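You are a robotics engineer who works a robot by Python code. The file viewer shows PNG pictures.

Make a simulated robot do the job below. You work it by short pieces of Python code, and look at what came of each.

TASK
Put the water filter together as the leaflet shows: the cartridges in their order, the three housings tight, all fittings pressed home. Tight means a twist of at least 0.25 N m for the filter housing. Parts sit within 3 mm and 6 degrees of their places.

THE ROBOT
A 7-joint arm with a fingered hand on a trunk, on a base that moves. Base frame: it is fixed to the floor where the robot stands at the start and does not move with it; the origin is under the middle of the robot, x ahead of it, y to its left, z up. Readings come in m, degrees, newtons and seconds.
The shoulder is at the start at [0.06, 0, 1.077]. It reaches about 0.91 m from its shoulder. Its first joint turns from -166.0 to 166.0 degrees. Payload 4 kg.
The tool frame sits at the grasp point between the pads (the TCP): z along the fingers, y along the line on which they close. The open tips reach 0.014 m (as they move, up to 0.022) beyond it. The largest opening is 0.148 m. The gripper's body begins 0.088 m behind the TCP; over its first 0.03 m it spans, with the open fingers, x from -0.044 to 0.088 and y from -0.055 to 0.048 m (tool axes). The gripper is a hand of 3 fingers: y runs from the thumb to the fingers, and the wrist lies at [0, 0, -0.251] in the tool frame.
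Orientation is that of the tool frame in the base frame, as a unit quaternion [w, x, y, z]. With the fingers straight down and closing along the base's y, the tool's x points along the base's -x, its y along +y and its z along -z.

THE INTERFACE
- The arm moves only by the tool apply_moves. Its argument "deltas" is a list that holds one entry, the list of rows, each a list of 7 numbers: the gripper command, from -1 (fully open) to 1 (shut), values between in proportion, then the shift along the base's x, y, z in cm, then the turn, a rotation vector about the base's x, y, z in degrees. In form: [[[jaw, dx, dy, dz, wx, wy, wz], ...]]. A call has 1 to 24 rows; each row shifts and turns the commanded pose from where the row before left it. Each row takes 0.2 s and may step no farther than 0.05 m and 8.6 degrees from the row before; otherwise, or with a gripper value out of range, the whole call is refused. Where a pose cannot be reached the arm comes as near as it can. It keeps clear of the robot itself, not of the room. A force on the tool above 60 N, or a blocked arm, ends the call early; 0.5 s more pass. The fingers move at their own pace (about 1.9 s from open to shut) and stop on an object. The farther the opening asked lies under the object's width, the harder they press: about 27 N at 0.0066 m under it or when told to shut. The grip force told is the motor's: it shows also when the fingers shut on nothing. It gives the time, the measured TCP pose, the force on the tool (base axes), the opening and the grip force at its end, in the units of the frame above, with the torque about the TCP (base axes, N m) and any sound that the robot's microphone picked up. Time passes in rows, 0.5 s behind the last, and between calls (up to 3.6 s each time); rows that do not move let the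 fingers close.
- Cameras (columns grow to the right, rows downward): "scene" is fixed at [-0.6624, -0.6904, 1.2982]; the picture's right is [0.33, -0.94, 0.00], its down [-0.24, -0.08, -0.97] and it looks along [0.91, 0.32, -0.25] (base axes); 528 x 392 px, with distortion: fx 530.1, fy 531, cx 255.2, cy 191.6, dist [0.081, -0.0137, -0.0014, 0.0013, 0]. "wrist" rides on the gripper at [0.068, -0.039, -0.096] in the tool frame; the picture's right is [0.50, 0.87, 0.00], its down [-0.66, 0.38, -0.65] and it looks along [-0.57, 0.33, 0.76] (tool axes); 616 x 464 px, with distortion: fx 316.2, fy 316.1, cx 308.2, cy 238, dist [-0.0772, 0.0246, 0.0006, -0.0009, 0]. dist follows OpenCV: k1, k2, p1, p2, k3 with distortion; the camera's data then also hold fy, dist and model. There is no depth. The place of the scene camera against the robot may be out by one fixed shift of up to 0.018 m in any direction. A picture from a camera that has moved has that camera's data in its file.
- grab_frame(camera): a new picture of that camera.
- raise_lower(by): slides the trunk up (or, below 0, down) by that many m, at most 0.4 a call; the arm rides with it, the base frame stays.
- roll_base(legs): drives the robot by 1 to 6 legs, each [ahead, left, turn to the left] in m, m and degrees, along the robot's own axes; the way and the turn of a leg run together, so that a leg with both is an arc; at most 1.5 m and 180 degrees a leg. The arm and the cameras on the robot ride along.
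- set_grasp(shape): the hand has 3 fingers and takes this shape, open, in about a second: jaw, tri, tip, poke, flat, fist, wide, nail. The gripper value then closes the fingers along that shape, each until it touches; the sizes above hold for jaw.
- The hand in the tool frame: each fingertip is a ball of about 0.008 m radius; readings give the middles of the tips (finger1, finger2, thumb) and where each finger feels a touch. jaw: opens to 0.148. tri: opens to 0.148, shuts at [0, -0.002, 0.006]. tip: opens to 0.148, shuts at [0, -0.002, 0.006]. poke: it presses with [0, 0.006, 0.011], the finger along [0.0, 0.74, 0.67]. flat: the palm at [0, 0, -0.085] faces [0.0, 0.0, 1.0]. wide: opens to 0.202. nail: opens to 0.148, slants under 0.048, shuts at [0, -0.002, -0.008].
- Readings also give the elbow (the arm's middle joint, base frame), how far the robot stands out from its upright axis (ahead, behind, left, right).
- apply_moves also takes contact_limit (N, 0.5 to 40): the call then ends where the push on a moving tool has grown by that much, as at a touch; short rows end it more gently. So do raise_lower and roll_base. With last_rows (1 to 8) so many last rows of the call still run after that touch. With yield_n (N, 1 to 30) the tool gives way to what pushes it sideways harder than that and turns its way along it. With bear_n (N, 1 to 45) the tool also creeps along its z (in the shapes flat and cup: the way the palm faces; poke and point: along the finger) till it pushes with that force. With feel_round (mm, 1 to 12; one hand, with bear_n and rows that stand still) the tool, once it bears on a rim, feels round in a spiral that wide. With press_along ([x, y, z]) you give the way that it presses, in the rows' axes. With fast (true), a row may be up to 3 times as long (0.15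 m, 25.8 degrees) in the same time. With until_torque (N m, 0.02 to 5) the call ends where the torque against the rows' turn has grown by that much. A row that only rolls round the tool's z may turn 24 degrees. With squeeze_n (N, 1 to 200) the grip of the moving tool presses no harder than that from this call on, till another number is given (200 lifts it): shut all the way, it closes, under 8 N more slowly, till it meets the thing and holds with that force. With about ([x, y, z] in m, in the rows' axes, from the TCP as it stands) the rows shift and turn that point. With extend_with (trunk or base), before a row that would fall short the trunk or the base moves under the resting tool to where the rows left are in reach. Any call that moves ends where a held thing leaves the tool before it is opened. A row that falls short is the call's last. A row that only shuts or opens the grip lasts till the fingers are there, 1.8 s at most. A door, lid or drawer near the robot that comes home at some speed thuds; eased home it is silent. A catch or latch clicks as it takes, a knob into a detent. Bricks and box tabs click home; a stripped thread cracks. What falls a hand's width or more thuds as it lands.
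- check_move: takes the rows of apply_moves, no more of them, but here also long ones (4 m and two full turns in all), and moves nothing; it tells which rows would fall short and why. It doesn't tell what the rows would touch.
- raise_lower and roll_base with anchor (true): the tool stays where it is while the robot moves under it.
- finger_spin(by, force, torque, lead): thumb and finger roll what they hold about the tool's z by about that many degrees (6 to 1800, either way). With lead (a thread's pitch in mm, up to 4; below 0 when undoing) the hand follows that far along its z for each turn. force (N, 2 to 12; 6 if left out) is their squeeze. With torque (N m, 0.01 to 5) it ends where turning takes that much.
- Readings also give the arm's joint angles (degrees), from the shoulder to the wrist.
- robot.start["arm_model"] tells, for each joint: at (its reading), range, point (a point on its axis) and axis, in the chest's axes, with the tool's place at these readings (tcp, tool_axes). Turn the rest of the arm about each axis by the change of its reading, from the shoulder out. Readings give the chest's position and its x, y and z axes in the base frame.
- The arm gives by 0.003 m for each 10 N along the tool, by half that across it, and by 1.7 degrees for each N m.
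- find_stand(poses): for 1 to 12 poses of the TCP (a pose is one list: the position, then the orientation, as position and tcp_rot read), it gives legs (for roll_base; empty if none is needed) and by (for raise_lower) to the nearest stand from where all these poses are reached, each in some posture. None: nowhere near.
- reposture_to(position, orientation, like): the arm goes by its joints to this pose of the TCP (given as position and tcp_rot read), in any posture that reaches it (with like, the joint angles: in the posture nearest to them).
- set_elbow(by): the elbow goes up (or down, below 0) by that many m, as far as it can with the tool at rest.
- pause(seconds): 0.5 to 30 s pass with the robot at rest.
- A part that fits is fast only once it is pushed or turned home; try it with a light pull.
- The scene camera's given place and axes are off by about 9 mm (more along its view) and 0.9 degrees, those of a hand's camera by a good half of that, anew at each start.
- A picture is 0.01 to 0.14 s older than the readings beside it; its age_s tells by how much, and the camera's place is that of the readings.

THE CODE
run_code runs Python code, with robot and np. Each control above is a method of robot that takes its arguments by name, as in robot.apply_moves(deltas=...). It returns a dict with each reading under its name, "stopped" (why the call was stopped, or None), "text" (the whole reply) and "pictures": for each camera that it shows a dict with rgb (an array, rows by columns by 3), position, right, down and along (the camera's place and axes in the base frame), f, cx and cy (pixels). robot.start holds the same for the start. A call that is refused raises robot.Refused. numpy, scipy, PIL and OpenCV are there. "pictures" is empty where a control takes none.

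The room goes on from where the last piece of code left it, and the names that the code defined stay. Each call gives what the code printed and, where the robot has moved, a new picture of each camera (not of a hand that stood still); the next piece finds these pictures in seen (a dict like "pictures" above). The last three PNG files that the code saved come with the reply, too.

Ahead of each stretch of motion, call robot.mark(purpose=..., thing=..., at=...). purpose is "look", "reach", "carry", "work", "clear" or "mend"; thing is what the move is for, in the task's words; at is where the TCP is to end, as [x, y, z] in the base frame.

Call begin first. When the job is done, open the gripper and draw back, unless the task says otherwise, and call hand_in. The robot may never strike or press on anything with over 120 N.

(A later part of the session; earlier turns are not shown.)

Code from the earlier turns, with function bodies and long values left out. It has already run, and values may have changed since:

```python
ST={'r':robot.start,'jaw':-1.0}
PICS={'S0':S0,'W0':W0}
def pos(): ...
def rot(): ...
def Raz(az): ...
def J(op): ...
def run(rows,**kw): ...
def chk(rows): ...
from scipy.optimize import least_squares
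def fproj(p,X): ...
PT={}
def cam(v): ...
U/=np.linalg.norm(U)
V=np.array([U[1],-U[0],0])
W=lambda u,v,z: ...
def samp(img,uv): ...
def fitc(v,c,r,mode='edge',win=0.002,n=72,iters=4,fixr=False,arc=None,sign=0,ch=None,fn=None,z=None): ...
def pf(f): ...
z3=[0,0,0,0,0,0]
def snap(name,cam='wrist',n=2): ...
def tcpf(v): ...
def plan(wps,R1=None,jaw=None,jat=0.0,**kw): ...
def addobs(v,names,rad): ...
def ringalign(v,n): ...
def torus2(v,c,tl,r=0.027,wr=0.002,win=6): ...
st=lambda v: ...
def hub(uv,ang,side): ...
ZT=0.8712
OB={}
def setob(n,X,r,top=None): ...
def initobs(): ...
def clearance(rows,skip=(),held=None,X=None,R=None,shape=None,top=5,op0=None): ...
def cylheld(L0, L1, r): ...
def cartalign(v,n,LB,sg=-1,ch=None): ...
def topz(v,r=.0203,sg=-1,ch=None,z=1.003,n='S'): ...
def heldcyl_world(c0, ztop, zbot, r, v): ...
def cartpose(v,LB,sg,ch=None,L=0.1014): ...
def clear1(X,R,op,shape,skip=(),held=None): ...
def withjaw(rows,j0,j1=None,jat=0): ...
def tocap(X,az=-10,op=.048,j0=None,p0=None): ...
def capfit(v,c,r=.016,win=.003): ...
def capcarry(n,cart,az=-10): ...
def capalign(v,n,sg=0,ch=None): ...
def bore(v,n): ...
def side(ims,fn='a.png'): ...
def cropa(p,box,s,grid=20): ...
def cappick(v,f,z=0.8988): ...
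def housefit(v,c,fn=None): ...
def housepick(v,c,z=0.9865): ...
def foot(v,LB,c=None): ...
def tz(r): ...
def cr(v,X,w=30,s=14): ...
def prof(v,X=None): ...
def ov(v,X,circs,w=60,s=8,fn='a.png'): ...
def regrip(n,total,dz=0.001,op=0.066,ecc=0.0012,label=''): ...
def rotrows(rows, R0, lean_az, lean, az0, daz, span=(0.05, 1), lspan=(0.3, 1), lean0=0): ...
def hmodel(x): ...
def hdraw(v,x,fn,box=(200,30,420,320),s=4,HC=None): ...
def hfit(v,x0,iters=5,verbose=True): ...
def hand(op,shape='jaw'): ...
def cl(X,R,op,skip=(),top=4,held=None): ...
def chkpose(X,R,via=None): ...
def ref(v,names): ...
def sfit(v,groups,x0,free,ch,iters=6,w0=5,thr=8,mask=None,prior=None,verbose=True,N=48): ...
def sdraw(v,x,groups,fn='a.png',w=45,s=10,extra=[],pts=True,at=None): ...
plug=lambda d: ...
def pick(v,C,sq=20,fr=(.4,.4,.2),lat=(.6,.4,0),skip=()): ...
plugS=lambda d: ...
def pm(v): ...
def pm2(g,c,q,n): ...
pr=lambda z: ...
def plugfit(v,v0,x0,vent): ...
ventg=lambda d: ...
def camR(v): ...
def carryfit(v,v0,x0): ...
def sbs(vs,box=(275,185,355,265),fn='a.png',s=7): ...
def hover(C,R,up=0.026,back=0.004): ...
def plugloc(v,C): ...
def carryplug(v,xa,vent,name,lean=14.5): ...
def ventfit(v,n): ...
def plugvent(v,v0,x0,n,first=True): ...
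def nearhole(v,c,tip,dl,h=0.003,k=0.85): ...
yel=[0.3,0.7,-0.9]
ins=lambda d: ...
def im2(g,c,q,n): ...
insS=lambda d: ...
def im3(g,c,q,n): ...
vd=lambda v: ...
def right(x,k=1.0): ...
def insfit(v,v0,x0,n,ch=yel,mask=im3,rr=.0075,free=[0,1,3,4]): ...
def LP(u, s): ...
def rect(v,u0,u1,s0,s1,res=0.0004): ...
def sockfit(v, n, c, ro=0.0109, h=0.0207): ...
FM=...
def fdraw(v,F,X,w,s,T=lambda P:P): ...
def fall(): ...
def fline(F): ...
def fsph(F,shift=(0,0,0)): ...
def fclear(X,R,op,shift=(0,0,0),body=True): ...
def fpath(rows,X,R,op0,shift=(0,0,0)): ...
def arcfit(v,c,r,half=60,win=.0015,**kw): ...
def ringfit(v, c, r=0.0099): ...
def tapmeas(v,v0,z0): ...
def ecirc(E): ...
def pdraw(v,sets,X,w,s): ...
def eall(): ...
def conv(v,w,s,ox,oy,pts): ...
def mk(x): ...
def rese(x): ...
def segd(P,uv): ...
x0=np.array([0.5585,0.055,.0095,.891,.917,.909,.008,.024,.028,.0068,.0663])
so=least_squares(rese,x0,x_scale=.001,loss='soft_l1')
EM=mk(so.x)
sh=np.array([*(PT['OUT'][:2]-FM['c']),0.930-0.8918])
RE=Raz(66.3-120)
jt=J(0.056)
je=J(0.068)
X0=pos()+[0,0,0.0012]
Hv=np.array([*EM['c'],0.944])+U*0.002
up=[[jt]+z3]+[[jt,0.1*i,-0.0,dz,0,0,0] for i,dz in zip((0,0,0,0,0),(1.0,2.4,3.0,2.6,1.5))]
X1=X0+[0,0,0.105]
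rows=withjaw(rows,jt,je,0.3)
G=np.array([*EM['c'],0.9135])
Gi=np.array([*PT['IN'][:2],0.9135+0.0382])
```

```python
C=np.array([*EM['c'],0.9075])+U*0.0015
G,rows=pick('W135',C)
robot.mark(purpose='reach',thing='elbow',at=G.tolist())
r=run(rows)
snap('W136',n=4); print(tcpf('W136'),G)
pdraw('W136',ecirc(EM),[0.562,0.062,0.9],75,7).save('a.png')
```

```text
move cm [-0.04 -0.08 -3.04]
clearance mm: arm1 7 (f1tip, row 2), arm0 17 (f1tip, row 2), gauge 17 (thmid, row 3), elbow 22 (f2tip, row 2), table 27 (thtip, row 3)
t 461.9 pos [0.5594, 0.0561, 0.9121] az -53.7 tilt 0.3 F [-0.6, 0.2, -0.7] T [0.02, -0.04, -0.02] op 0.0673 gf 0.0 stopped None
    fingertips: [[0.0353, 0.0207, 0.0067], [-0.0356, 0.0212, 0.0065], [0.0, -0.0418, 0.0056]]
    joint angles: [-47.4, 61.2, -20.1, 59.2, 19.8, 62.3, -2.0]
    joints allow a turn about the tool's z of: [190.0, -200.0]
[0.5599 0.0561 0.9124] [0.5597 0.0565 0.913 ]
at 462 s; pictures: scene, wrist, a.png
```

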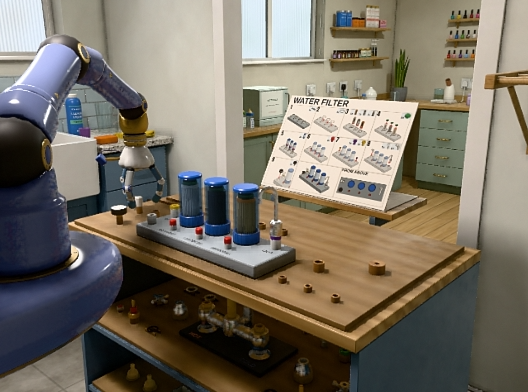

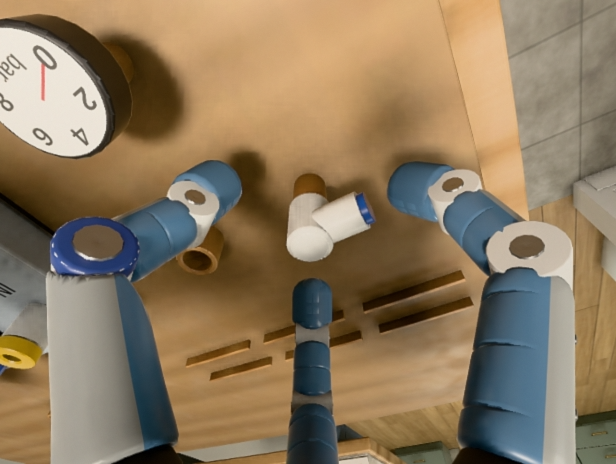

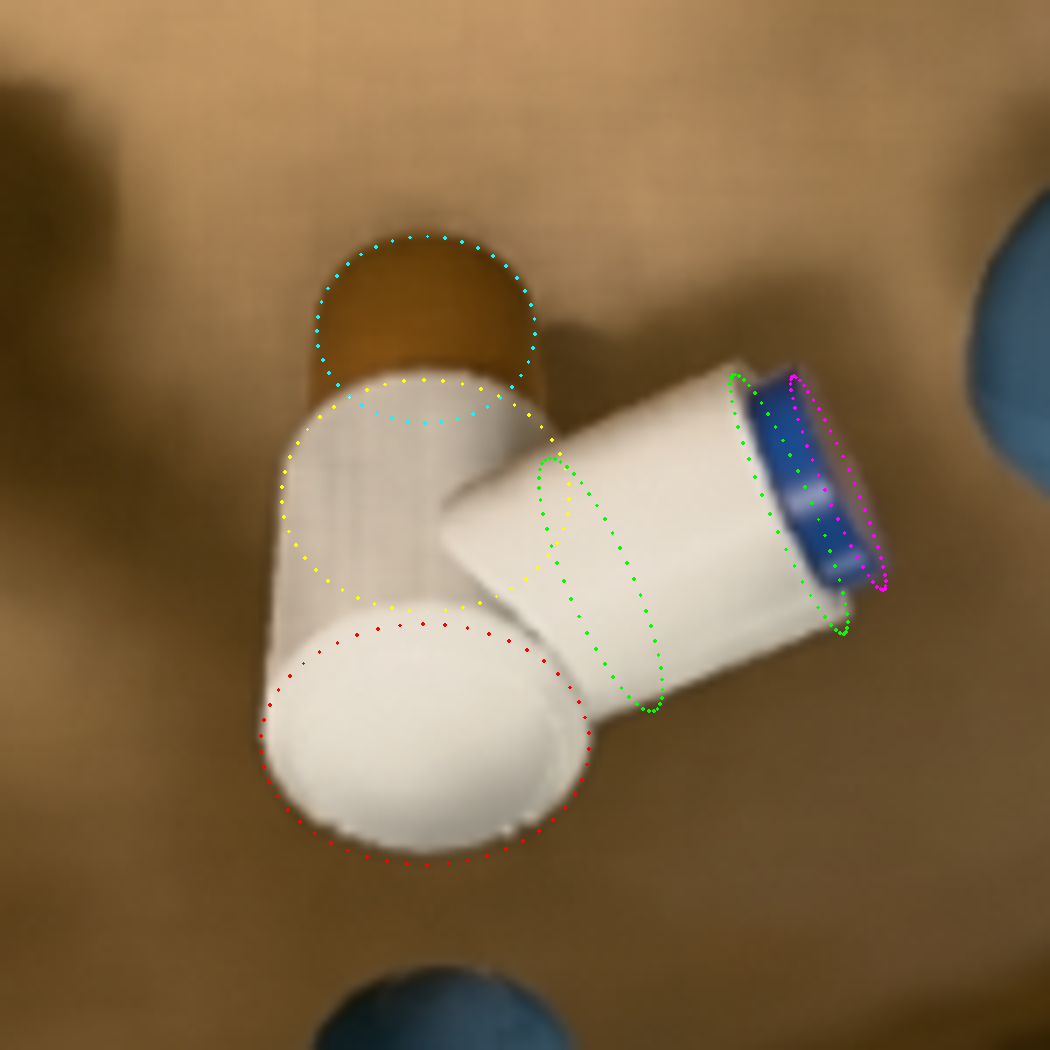

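```python
r=run([[1]+z3,[1]+z3],squeeze_n=8)
snap('W137',n=4); sbs(['W136','W137'],box=(250,150,420,300),s=5)
```

```text
t 464.2 pos [0.5595, 0.0563, 0.9118] az -53.7 tilt 0.3 F [-0.6, 0.4, -0.9] T [0.02, 0.0, 0.04] op 0.0241 gf 7.2 stopped None
    mean force: [0.06, 0.23, 0.19]
    fingertips: [[0.0263, 0.0144, 0.0055], [-0.0131, 0.0065, 0.0061], [0.0002, -0.0173, 0.0057]]
    touch: [[0.0221, 0.0128, 0.0061], [-0.0082, 0.0034, 0.0056], [0.0003, -0.0112, 0.0057]]
    joint angles: [-47.4, 61.2, -20.1, 59.2, 19.8, 62.3, -1.9]
    joints allow a turn about the tool's z of: [190.0, -200.0]
at 464 s; pictures: scene, wrist, a.png
```

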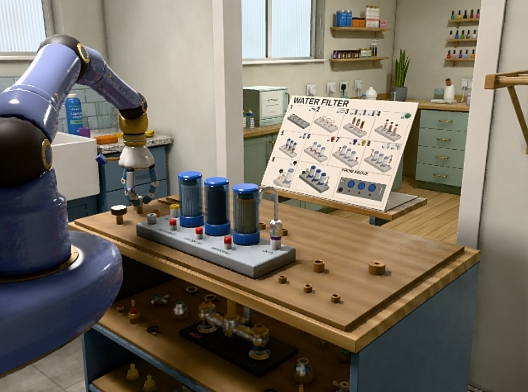

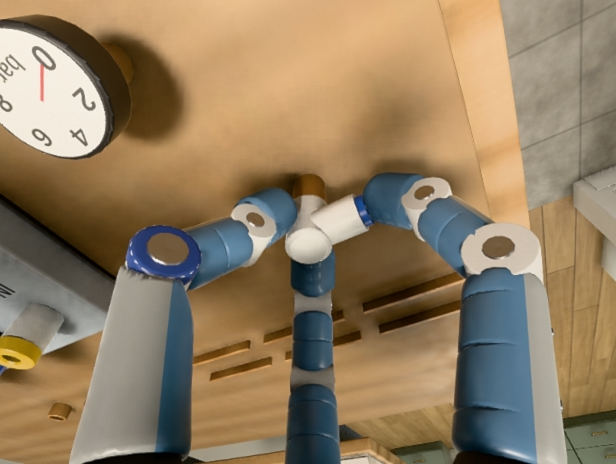

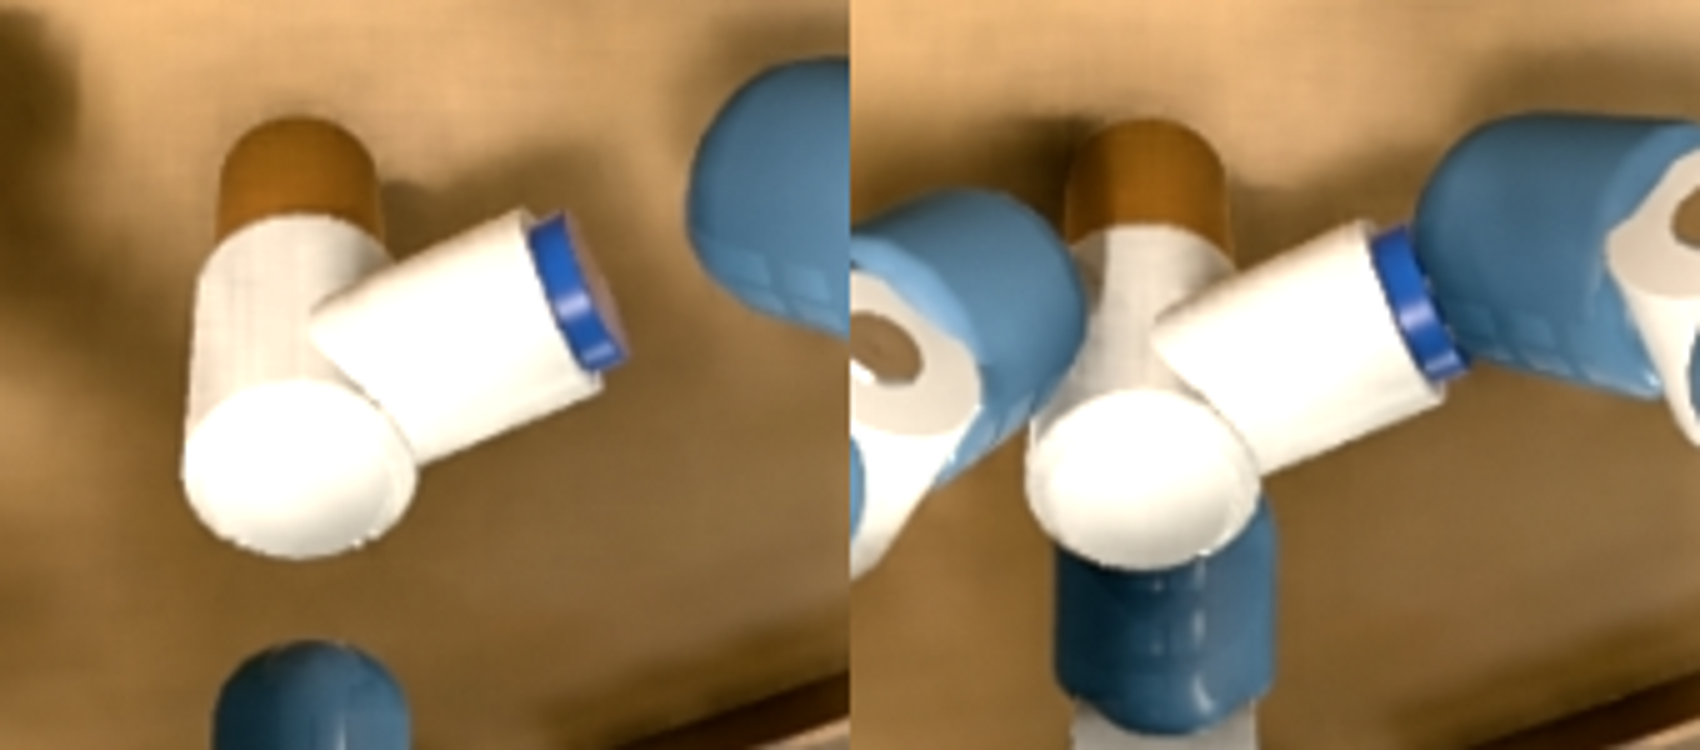

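```python
for k in ('elbow','arm0','arm1'): OB.pop(k,None)
EM.update(z0=.8912,z1=.9152,za=.9072)
t=tcpf('W137'); off=np.array([*EM['c'],0.8920])-t; X0=pos(); print(off)
Hv=np.array([*PT['IN'][:2],0.930+0.025])+[0.0008,-0.0005,0]-off
lift=[[1]+z3,[1,0,0,0.5,0,0,0],[1,0,0,1.0,0,0,0],[1,0,0,1.4,0,0,0]]; X1=X0+[0,0,0.029]
rows=lift+withjaw(plan([X1+[-0.003,-0.005,0.028],Hv+U*0.06+[0,0,0.012],Hv+U*0.012+[0,0,0.006],Hv],p0=X1,v=0.035,rad=0.025),1); print(len(rows),chk(rows))
held=np.r_[heldcyl_world(EM['c'],0.916,0.892,0.0095,'W137'),heldcyl_world(EM['c'],0.892,0.874,0.005,'W137')]
clearance(rows[4:],held=held,X=X1)
robot.mark(purpose='carry',thing='elbow',at=(Hv-[0,0,0.025]).tolist())
r=run(rows,squeeze_n=14)
snap('W138',n=4); print(tcpf('W138'),Hv)
sbs(['W137','W138'],box=(250,140,420,290),s=5)
```

```text
[-0.0009 -0.0012 -0.02  ]
12 every row is in reach
clearance mm: IN 7 (held, row 8), white 19 (thprox, row 8), table 34 (held, row 1), plate 35 (held, row 8), gauge 52 (thtip, row 1)
t 467.0 pos [0.4695, -0.0971, 0.9752] az -53.7 tilt 0.4 F [1.2, -0.8, -0.1] T [0.0, 0.0, 0.01] op 0.0246 gf 9.3 stopped None
    fingertips: [[0.0263, 0.0144, 0.0055], [-0.0115, 0.0072, 0.0061], [0.0002, -0.0173, 0.0057]]
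    touch: [[0.0214, 0.0117, 0.0056], [-0.0093, 0.0035, 0.0061], [-0.0006, -0.0116, 0.0059]]
    joint angles: [-39.4, 37.6, -22.8, 93.3, 17.5, 52.3, -19.7]
    joints allow a turn about the tool's z of: [220.0, -210.0]
[ 0.469  -0.0971  0.9751] [ 0.471  -0.0958  0.975 ]
at 467 s; pictures: scene, wrist, a.png
```

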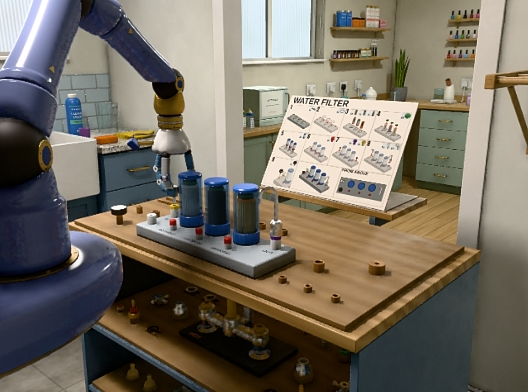

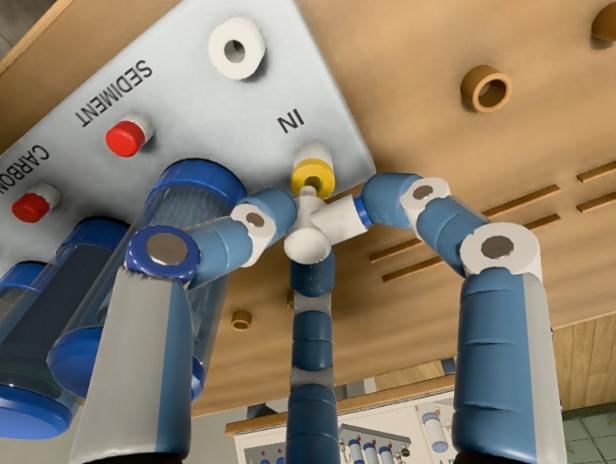

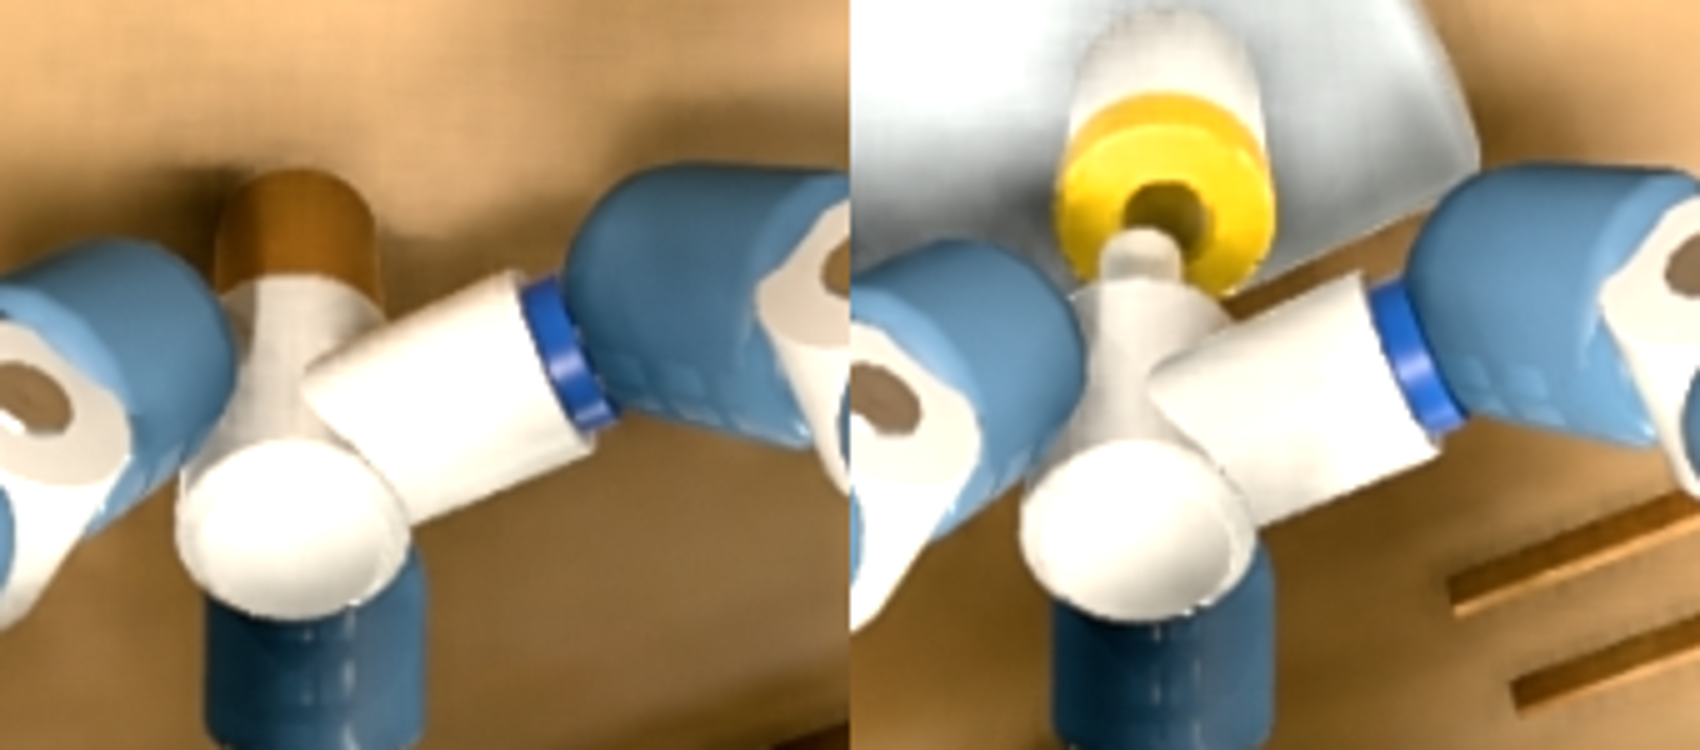

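```python
elb=lambda d:[[(0,d[0]),(d[1]-.001,d[0]),(d[1],d[0]-.001)]]
elbS=lambda d:elb(d)+[[(-d[2],d[3]),(-.003,d[3])]]
bl=[0,0,1.]
def em0(g,c,q,n): return (n[0]<-.3) or (c==0 and n[1]<-.6) or (c>0 and n[1]>.3)
hb=sfit('W136',lambda d:[[(0,d[0]),(.019,d[0])]],[*EM['c'],ZT,0,0,.008],[0,1,5],[-.3,-.3,-.4],thr=4,mask=lambda g,c,q,n:c==0)
x6=sfit('W136',elb,[hb[0],hb[1],.8912,0,0,.0095,.024],[2,5,6],bl,mask=em0)
def em1(g,c,q,n):
    if g==1: return (c==0 and n[1]<-.15) or (abs(n[0])>.9 and q[1]<194.5)
    return (c>0 and n[1]>.15) or (c==0 and n[1]<-.5 and (ST.get('nostem') or q[0]>318))
ST['nostem']=True; x7=sfit('W137',elb,x6,[0,1,3,4],bl,mask=em1); ST['nostem']=False
x7=np.array([*x7[:2],x7[2],*x7[3:]]); 
hb7=sfit('W137',lambda d:[[(0,d[0]),(.019,d[0])]],hb,[0,1],[-.3,-.3,-.4],thr=4,mask=lambda g,c,q,n:c==0 and n[1]<-.5)
ST['nostem']=True; x7=sfit('W137',elb,[hb7[0],hb7[1],x6[2]+.0008,0,0,*x6[5:]],[0,1,2,3,4],bl,mask=em1,prior=lambda z:list((z[:2]-z[3:5]*.008-hb7[:2])/.0001)); ST['nostem']=False
x8=carryfit('W138','W137',x7); al=x8[3:5]@vd('W138')
x8=sfit('W138',elbS,[*x8,.016,.004],[0,1,3,4,7,8],bl,mask=em1,prior=lambda z:[(z[3:5]@vd('W138')-al)/0.01])
yy=sfit('W138',ins,[*PT['IN'][:2],0.9227,0,0,.0115,.0073],[0,1],yel,thr=5,mask=lambda g,c,q,n:n[1]<0.3)
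c=yy[:3]+[0,0,.0073]; tip=hmodel(x8)(-x8[7],0,np.zeros(1))[0]; print('bore-tip',(c-tip)*1000)
sdraw('W138',x8,elbS,w=55,s=9,at=x8[:3],extra=[(c,.0044),(c,.0053),(yy[:3],.0115)],pts=False)
```

```text
W136 c [0.5589 0.0553 0.8712] lean [0. 0.] dims mm [8.03] n 23 med 0.08 sd [0.09 0.1  0.09]
W136 c [0.5589 0.0553 0.8911] lean [0. 0.] dims mm [ 9.4  25.15] n 62 med 0.12 sd [0.12 0.03 0.15]
W137 c [0.559  0.0549 0.8911] lean [ 1.2 -1.6] dims mm [ 9.4  25.15] n 40 med 0.09 sd [0.18 0.09 0.63 0.4 ]
W137 c [0.5589 0.0554 0.8712] lean [0. 0.] dims mm [8.03] n 15 med 0.08 sd [0.08 0.06]
W137 c [0.5587 0.0556 0.8929] lean [-1.8  1.5] dims mm [ 9.4  25.15] n 38 med 0.08 sd [0.14 0.19 0.65 0.97 1.32]
W138 c [ 0.4676 -0.0982  0.9561] lean [-1.4  1.6] dims mm [ 9.4  25.15 17.49  4.19] n 53 med 0.10 sd [0.06 0.07 0.15 0.18 0.27 0.06]
W138 c [ 0.4705 -0.0978  0.9227] lean [0. 0.] dims mm [11.5  7.3] n 35 med 0.10 sd [0.05 0.05]
bore-tip [ 2.5623  0.866  -8.6211]
at 467 s; pictures: a.png
```

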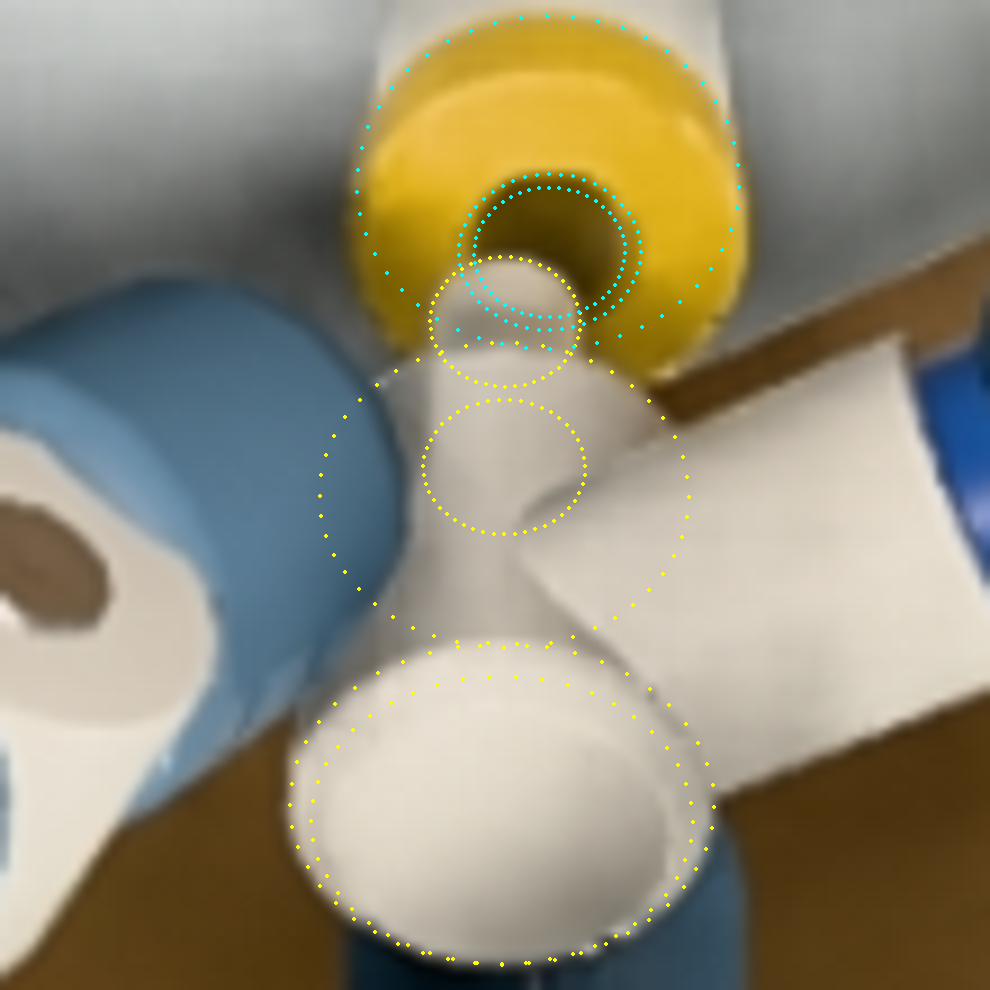

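```python
r=run([[1,0.12,0.02,-0.28,0,0,0],[1,0.04,0.0,-0.27,0,0,0]])
snap('W139',n=4)
x9=carryfit('W139','W138',x8); al=x9[3:5]@vd('W139')
x9=sfit('W139',elbS,x9,[0,1,3,4],bl,mask=em1,w0=3,prior=lambda z:[(z[3:5]@vd('W139')-al)/0.01])
yy=sfit('W139',ins,[*PT['IN'][:2],0.9227,0,0,.0115,.0073],[0,1],yel,thr=5,mask=lambda g,c,q,n:n[1]<0.2)
c=yy[:3]+[0,0,.0073]; tip=hmodel(x9)(-x9[7],0,np.zeros(1))[0]; print('bore-tip',(c-tip)*1000)
sdraw('W139',x9,elbS,w=55,s=9,at=x9[:3],extra=[(c,.0044),(c,.0053),(yy[:3],.0115)],pts=False)
```

```text
t 467.7 pos [0.4721, -0.0958, 0.9722] az -53.5 tilt 0.3 F [-0.4, -0.3, -0.8] T [0.0, -0.01, 0.0] op 0.0246 gf 9.8 stopped None
    fingertips: [[0.0263, 0.0144, 0.0055], [-0.0115, 0.0072, 0.0061], [0.0002, -0.0173, 0.0057]]
    touch: [[0.0225, 0.0129, 0.006], [-0.0091, 0.0034, 0.0063], [-0.0004, -0.0123, 0.0066]]
    joint angles: [-39.3, 38.6, -22.6, 92.6, 17.7, 52.0, -19.6]
    joints allow a turn about the tool's z of: [220.0, -210.0]
W139 c [ 0.471  -0.0966  0.9527] lean [-1.3  1.7] dims mm [ 9.4  25.15 17.49  4.19] n 53 med 0.08 sd [0.04 0.04 0.11 0.12]
W139 c [ 0.4713 -0.0982  0.9227] lean [0. 0.] dims mm [11.5  7.3] n 34 med 0.15 sd [0.05 0.06]
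bore-tip [-0.023  -1.0537 -5.2401]
at 468 s; pictures: scene, wrist, a.png
```

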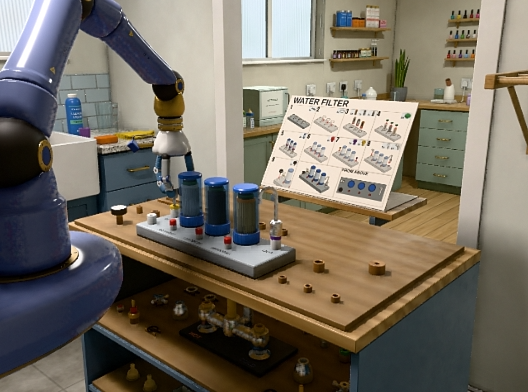

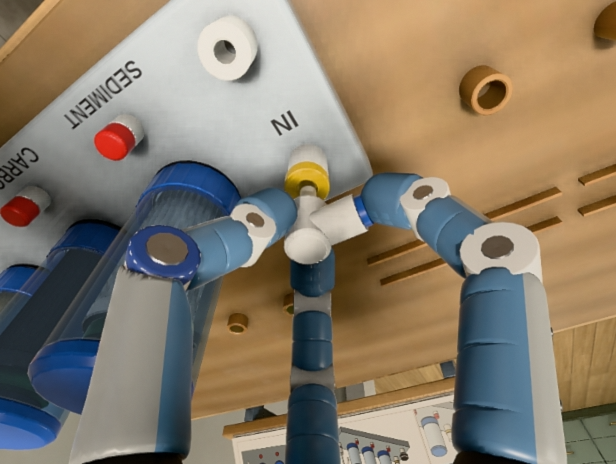

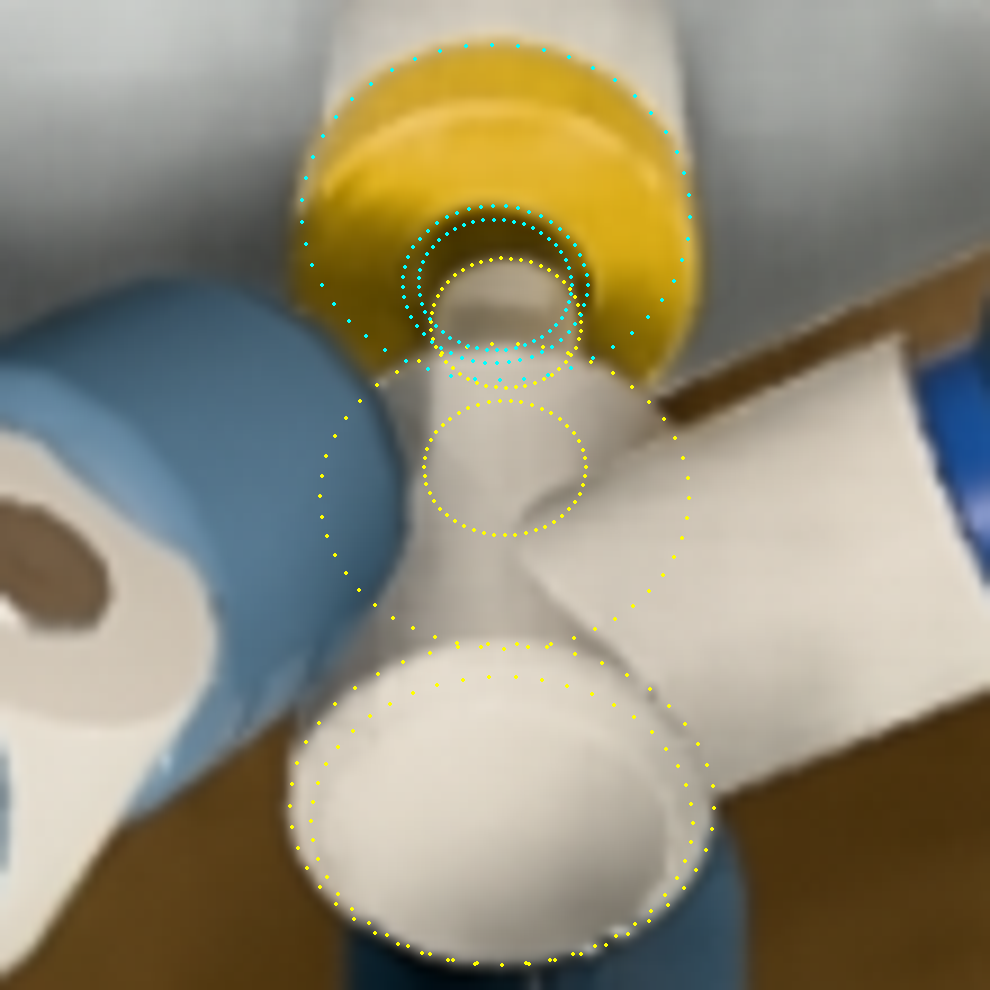

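```python
print(pos(), rot() if callable(rot) else rot) if callable(pos) else print(pos, rot)
```

```text
[ 0.4721 -0.0958  0.9722] [[-0.113   0.9936  0.0056]
 [ 0.9936  0.113   0.0003]
 [-0.0003  0.0056 -1.    ]]
at 468 s; pictures: none, as the robot has not moved
```

```python
robot.mark(purpose='work',thing='elbow',at=[0.4721,-0.0968,0.9495])
rows=[[1,0,-0.10,-0.2,0,0,0]]+[[1,0,0,-0.2,0,0,0]]*2+[[1,0,0,-0.3,0,0,0]]*6
r=run(rows,contact_limit=4)
print(r['text'])
```

```text
t 470.1 pos [0.4737, -0.0961, 0.9509] az -53.5 tilt 0.3 F [-0.8, 1.6, 0.2] T [0.02, 0.02, -0.01] op 0.0239 gf 13.3 stopped stopped in row 9: the force on the tool changed by as much as was asked; the commanded pose now lies on the row's line, as far along as the tool got
    fingertips: [[0.0268, 0.0144, 0.0058], [-0.0115, 0.0072, 0.0061], [0.0002, -0.0173, 0.0057]]
    touch: [[0.0206, 0.0121, 0.0065], [-0.0081, 0.0031, 0.0063], [0.0002, -0.0122, 0.0057]]
    joint angles: [-38.5, 40.4, -21.6, 93.1, 18.3, 49.8, -20.2]
    joints allow a turn about the tool's z of: [220.0, -210.0]
    heard: snap
    stopped in row 9: the force on the tool changed by as much as was asked; the commanded pose now lies on the row's line, as far along as the tool got
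time: 470.1
position: [0.4737, -0.0961, 0.9509]
tcp_rot: [0.002, 0.666, 0.746, 0.002]
wrist_force: [-0.8, 1.6, 0.2]
ft_torque: [0.02, 0.02, -0.01]
opening: 0.0239
grasp_force: 13.3
shape: jaw
fingertips: [[0.0268, 0.0144, 0.0058], [-0.0115, 0.0072, 0.0061], [0.0002, -0.0173, 0.0057]]
touch: [[0.0206, 0.0121, 0.0065], [-0.0081, 0.0031, 0.0063], [0.0002, -0.0122, 0.0057]]
joint angles: [-38.5, 40.4, -21.6, 93.1, 18.3, 49.8, -20.2]
elbow: [0.2026, -0.0468, 1.3839]
joints allow a turn about the tool's z of: [220.0, -210.0]
trunk travel left (down, up): [-0.585, 0.005]
robot x, y, heading: [-0.0896, -0.0685, -23.6]
stands out: [0.578, 0.353, 0.343, 0.261]
chest position: [-0.088, -0.0709, 1.1485]
chest axes: [[0.917, -0.399, 0.0], [0.399, 0.917, -0.0003], [0.0001, 0.0002, 1.0]]
heard: snap
stopped in row 9: the force on the tool changed by as much as was asked; the commanded pose now lies on the row's line, as far along as the tool got
at 470 s; pictures: scene, wrist
```

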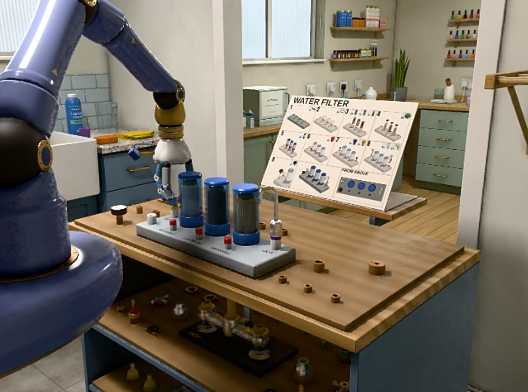

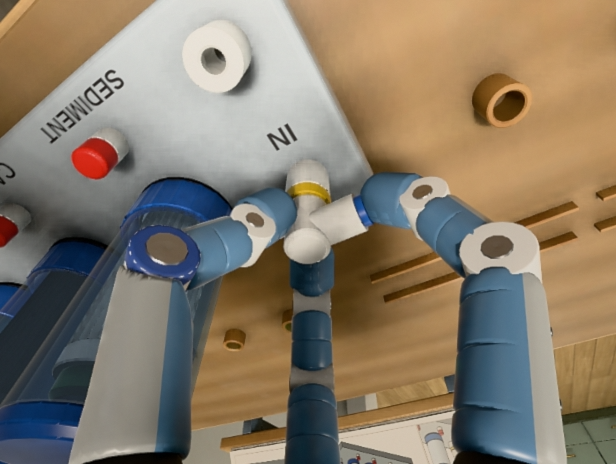

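```python
robot.mark(purpose='work',thing='elbow',at=[0.4737,-0.0961,0.950])
r=run([[1,0,0,0,0,0,0]]*4,bear_n=10,press_along=[0,0,-1])
Fz=r['wrist_force'][2]; print(Fz)
snap('W140')
up=Fz*0.045+0.16
r=run([[1,0,0,up/3,0,0,0]]*3+[[1,0,0,0,0,0,0]]*2)
```

```text
t 471.1 pos [0.4735, -0.0966, 0.9512] az -53.7 tilt 0.4 F [-1.2, 0.9, 10.9] T [0.02, 0.03, -0.02] op 0.0244 gf 13.9 stopped None
    mean force: [-1.27, 1.78, 7.95]
    fingertips: [[0.0267, 0.0137, 0.0047], [-0.0127, 0.0074, 0.005], [0.0002, -0.0173, 0.0057]]
    touch: [[0.0226, 0.0123, 0.0051], [-0.0086, 0.0029, 0.0051], [0.0, -0.0114, 0.0063]]
    joint angles: [-38.4, 40.6, -21.5, 93.1, 18.4, 49.5, -20.2]
    joints allow a turn about the tool's z of: [220.0, -210.0]
10.9
t 472.2 pos [0.4731, -0.0967, 0.9516] az -53.5 tilt 0.4 F [1.1, 2.1, -3.0] T [-0.02, -0.01, 0.0] op 0.0243 gf 14.1 stopped None
    mean force: [0.93, 1.79, -3.67]
    fingertips: [[0.026, 0.0143, 0.0061], [-0.0123, 0.0062, 0.0058], [0.0002, -0.0173, 0.0057]]
    touch: [[0.022, 0.0124, 0.006], [-0.008, 0.0034, 0.006], [-0.0001, -0.012, 0.0064]]
    joint angles: [-38.5, 40.2, -21.5, 93.3, 18.2, 49.6, -20.0]
    joints allow a turn about the tool's z of: [220.0, -210.0]
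at 472 s; pictures: scene, wrist
```

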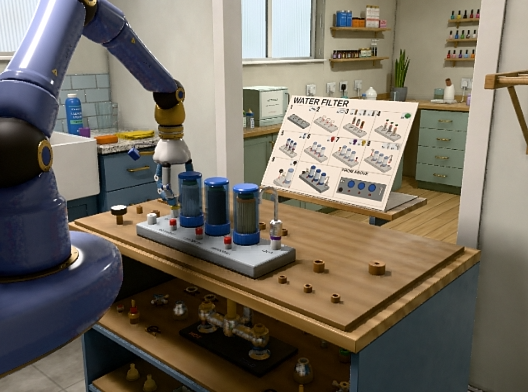

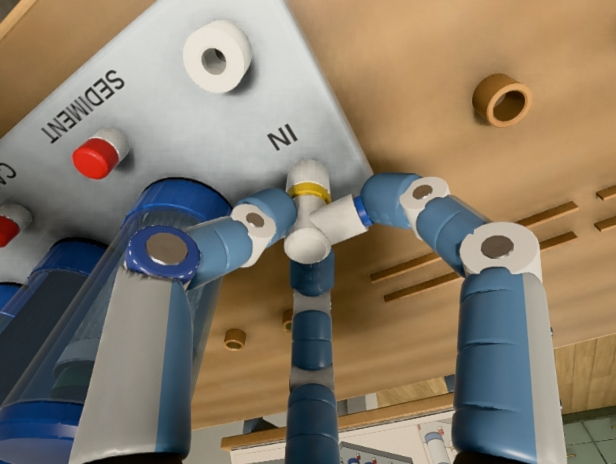

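```python
G0=np.array([0.4587,0.054,0.908])
from PIL import Image
ims=[]
for v in ['W87','W108','W109','W135','W136']:
    p=cam(v); uv=fproj(p,G0[None])[0]; print(v,uv.round(0),np.round(p['position'],3),np.round(np.linalg.norm(np.array(p['position'])-G0),3))
    im=Image.fromarray(np.clip(p.get('f32',p['rgb']),0,255).astype(np.uint8)).crop((int(uv[0]-70),int(uv[1]-70),int(uv[0]+70),int(uv[1]+70))).resize((560,560),Image.BICUBIC); ims.append(im)
M=Image.new('RGB',(560*3,560*2))
for i,im in enumerate(ims): M.paste(im,((i%3)*560,(i//3)*560))
p=cam('S75'); uv=fproj(p,G0[None])[0]; print(uv)
M.paste(Image.fromarray(np.clip(p.get('f32',p['rgb']),0,255).astype(np.uint8)).crop((int(uv[0]-28),int(uv[1]-24),int(uv[0]+28),int(uv[1]+32))).resize((560,560),Image.BICUBIC),(1120,560))
M.save('g.png')
```

```text
W87 [ 73. 158.] [ 0.387 -0.182  1.162] 0.354
W108 [137.  35.] [0.52  0.083 1.024] 0.134
W109 [78. 43.] [0.521 0.08  0.997] 0.112
W135 [101.  70.] [0.507 0.127 1.041] 0.159
W136 [53. 93.] [0.507 0.125 1.01 ] 0.133
[118.6356 209.5791]
at 472 s; pictures: g.png
```

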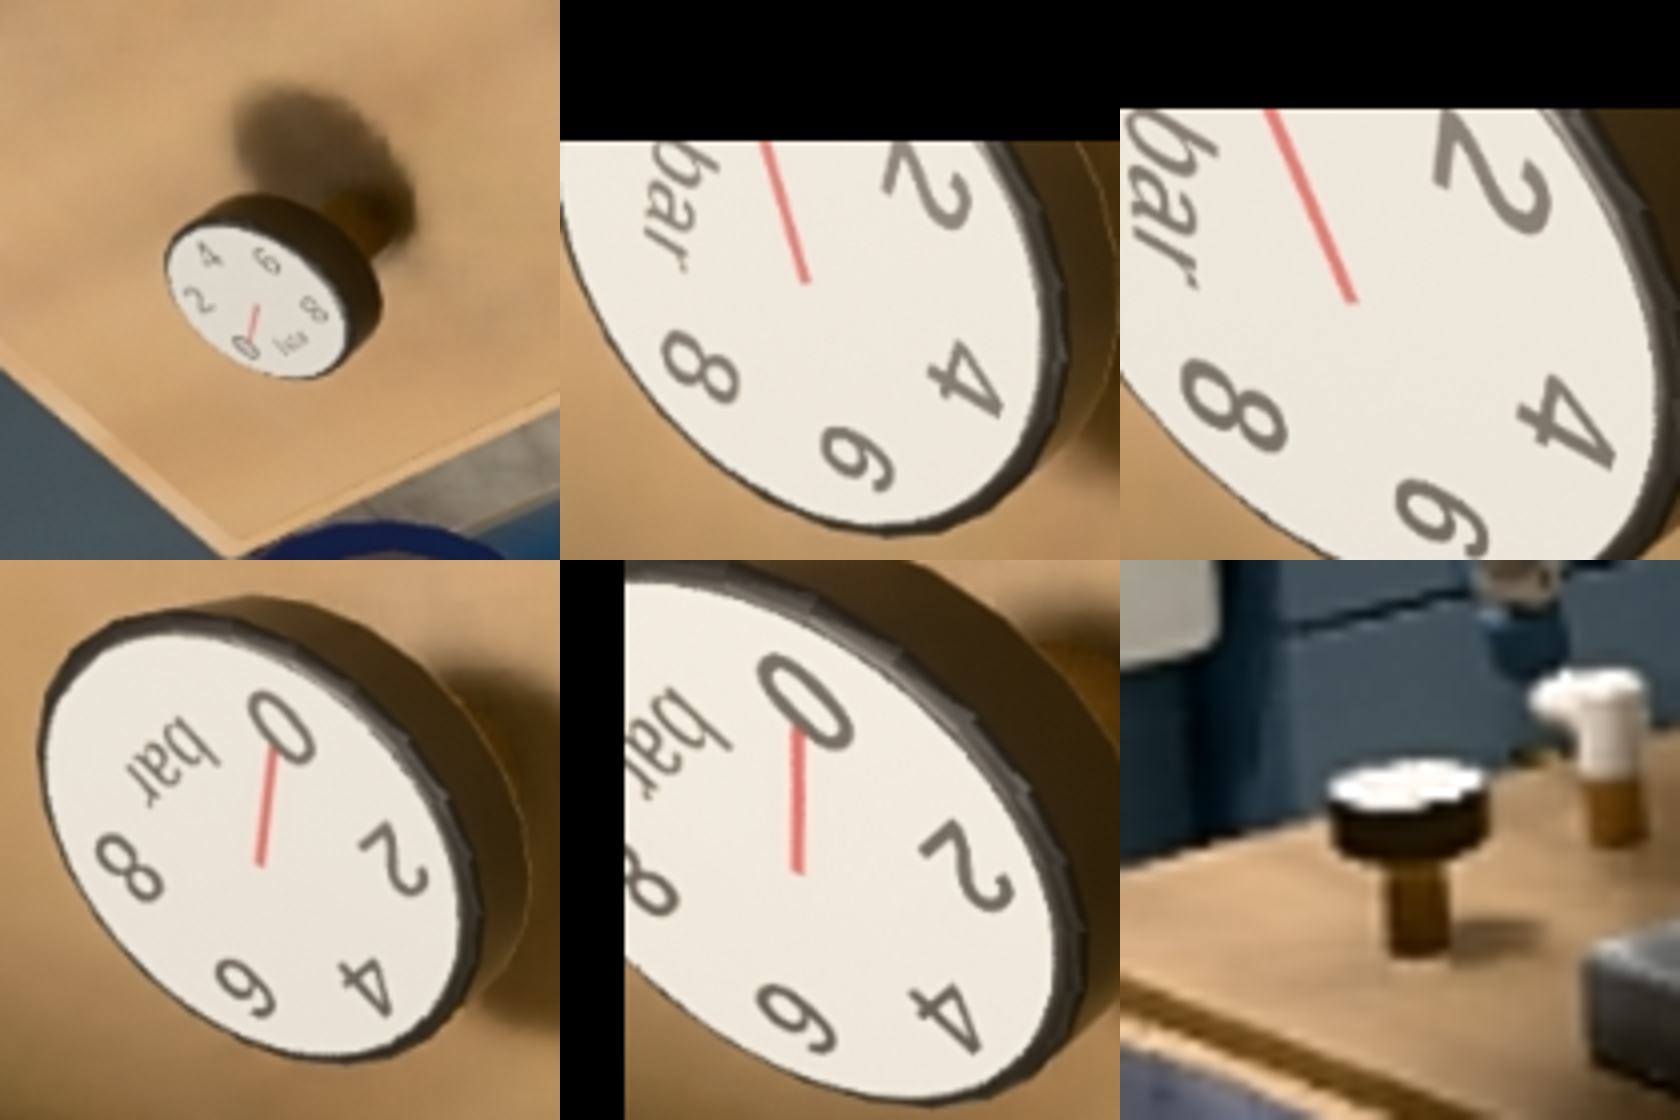

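```python
vs=['W87','W108','W109','W135','W136']
for z in (0.913,0.9155,0.918,0.920):
    print('z',z)
    for v in vs:
        a=fitc(v,[0.4587,0.054,z],0.0188,win=.005,ch=(0,0,1),sign=-1,iters=6)
        print('  ',v,pf(a))
# the other views of it
for v in PICS:
    if v[0]=='W':
        try:
            p=cam(v); uv=fproj(p,G0[None])[0]; d=(G0-p['position'])@p['along']
            if d>0 and 30<uv[0]<586 and 30<uv[1]<434: print(v,uv.round(0),round(np.linalg.norm(G0-p['position']),3),end='; ')
        except Exception as e: pass
```

```text
z 0.913
   W87 c [0.4602 0.0584 0.913 ] r 18.59 n 72 rms 0.23 uv [ 67.1 162.7]
   W108 c [0.4581 0.0548 0.913 ] r 18.82 n 47 rms 0.08 uv [127.2  34.8]
   W109 c [0.4585 0.0538 0.913 ] r 18.84 n 41 rms 0.05 uv [65.9 48. ]
   W135 c [0.4593 0.0534 0.913 ] r 18.68 n 72 rms 0.09 uv [95.5 75.9]
   W136 c [0.4587 0.0532 0.913 ] r 18.75 n 50 rms 0.07 uv [ 42.7 100. ]
z 0.9155
   W87 c [0.4595 0.056  0.9155] r 18.41 n 72 rms 0.23 uv [ 67.1 162.7]
   W108 c [0.4595 0.0554 0.9155] r 18.40 n 47 rms 0.08 uv [127.2  34.7]
   W109 c [0.4604 0.0546 0.9155] r 18.28 n 41 rms 0.05 uv [65.9 48. ]
   W135 c [0.4602 0.0548 0.9155] r 18.31 n 72 rms 0.09 uv [95.5 75.9]
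   W136 c [0.4599 0.055  0.9155] r 18.26 n 50 rms 0.06 uv [ 42.7 100. ]
z 0.918
   W87 c [0.4588 0.0536 0.918 ] r 18.21 n 72 rms 0.22 uv [ 67.  162.7]
   W108 c [0.4609 0.056  0.918 ] r 17.99 n 47 rms 0.08 uv [127.1  34.7]
   W109 c [0.4623 0.0554 0.918 ] r 17.72 n 41 rms 0.05 uv [65.9 48. ]
   W135 c [0.4611 0.0562 0.918 ] r 17.95 n 72 rms 0.09 uv [95.5 75.9]
   W136 c [0.4612 0.0569 0.918 ] r 17.78 n 50 rms 0.06 uv [ 42.7 100. ]
z 0.92
   W87 c [0.4582 0.0516 0.92  ] r 18.06 n 72 rms 0.22 uv [ 67.1 162.7]
   W108 c [0.462  0.0565 0.92  ] r 17.63 n 47 rms 0.07 uv [127.2  34.8]
   W109 c [0.4638 0.056  0.92  ] r 17.27 n 41 rms 0.05 uv [65.9 48. ]
   W135 c [0.4619 0.0574 0.92  ] r 17.65 n 72 rms 0.08 uv [95.5 75.9]
   W136 c [0.4622 0.0584 0.92  ] r 17.39 n 50 rms 0.06 uv [ 42.7 100. ]
W0 [353. 353.] 0.715; W1 [477. 329.] 0.636; W2 [477. 329.] 0.634; W63 [352. 288.] 0.506; W64 [355. 340.] 0.453; W65 [357. 347.] 0.448; W67 [402. 343.] 0.442; W68 [373. 351.] 0.443; W72 [296. 317.] 0.584; W73 [307. 370.] 0.536; W74 [306. 375.] 0.53; W77 [253. 226.] 0.445; W78 [262. 283.] 0.38; W79 [263. 294.] 0.376; W80 [250. 306.] 0.374; W81 [249. 305.] 0.37; W82 [315. 313.] 0.372; W83 [253. 310.] 0.369; W84 [313. 320.] 0.37; W85 [252. 312.] 0.367; W86 [209. 302.] 0.359; W87 [ 73. 158.] 0.354; W108 [137.  35.] 0.134; W109 [78. 43.] 0.112; W110 [85. 46.] 0.111; W135 [101.  70.] 0.159; W136 [53. 93.] 0.133; W137 [52. 93.] 0.133;
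at 472 s; pictures: none, as the robot has not moved
```

```python
gC=np.array([0.4600,0.0550,0.9157])
gS=lambda d:[[(-d[2],d[0]),(-d[1],d[0])]]   # case: radius, bottom depth, top depth
ims=[]
for v in ['W87','W135','W86','W78']:
    a=fitc(v,gC,0.0183,win=.004,ch=(0,0,1),sign=-1,iters=6,fixr=True); print(v,pf(a))
    x=sfit(v,gS,[*a['c'],0,0,.0195,.0135,.001],[5,6],(-.5,-.3,-.2),w0=3,thr=4)
    ims.append(sdraw(v,x,gS,fn=None,w=(70 if v=='W135' else 35),s=(5 if v=='W135' else 10),extra=[(a['c'],.0183),((*a['c'][:2],0.8915),.008),((*a['c'][:2],ZT),.008)]))
M=Image.new('RGB',(1400,1400))
for i,im in enumerate(ims): M.paste(im,((i%2)*700,(i//2)*700))
M.save('g.png')
# top view of dial
p=cam('W135'); a=fitc('W135',gC,0.0183,win=.004,ch=(0,0,1),sign=-1,iters=6,fixr=True)
s=np.linspace(-.022,.022,440); X=a['c']+s[None,:,None]*(-U)+s[:,None,None]*(-V); uv=fproj(p,X)
Image.fromarray(np.clip(np.stack([samp(p['f32'][...,k].astype(float),uv) for k in range(3)],-1),0,255).astype(np.uint8)).save('top.png')
```

```text
W87 c [0.4594 0.0558 0.9157] r 18.30 n 72 rms 0.25 uv [ 67.  162.7]
W87 c [0.4594 0.0558 0.9157] lean [0. 0.] dims mm [19.84 13.81  1.  ] n 49 med 0.14 sd [0.07 0.16]
W135 c [0.4603 0.0549 0.9157] r 18.30 n 72 rms 0.09 uv [95.5 75.9]
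W135 c [0.4603 0.0549 0.9157] lean [0. 0.] dims mm [19.83 13.9   1.  ] n 65 med 0.25 sd [0.02 0.16]
W86 c [0.4588 0.0564 0.9157] r 18.30 n 66 rms 0.37 uv [206.3 309.3]
W86 c [0.4588 0.0564 0.9157] lean [0. 0.] dims mm [19.75 14.    1.  ] n 48 med 0.18 sd [0.12 0.19]
W78 c [0.4601 0.055  0.9157] r 18.30 n 60 rms 0.34 uv [261.5 289.3]
W78 c [0.4601 0.055  0.9157] lean [0. 0.] dims mm [19.83 13.91  1.  ] n 26 med 0.42 sd [0.26 0.36]
at 472 s; pictures: g.png, top.png
```

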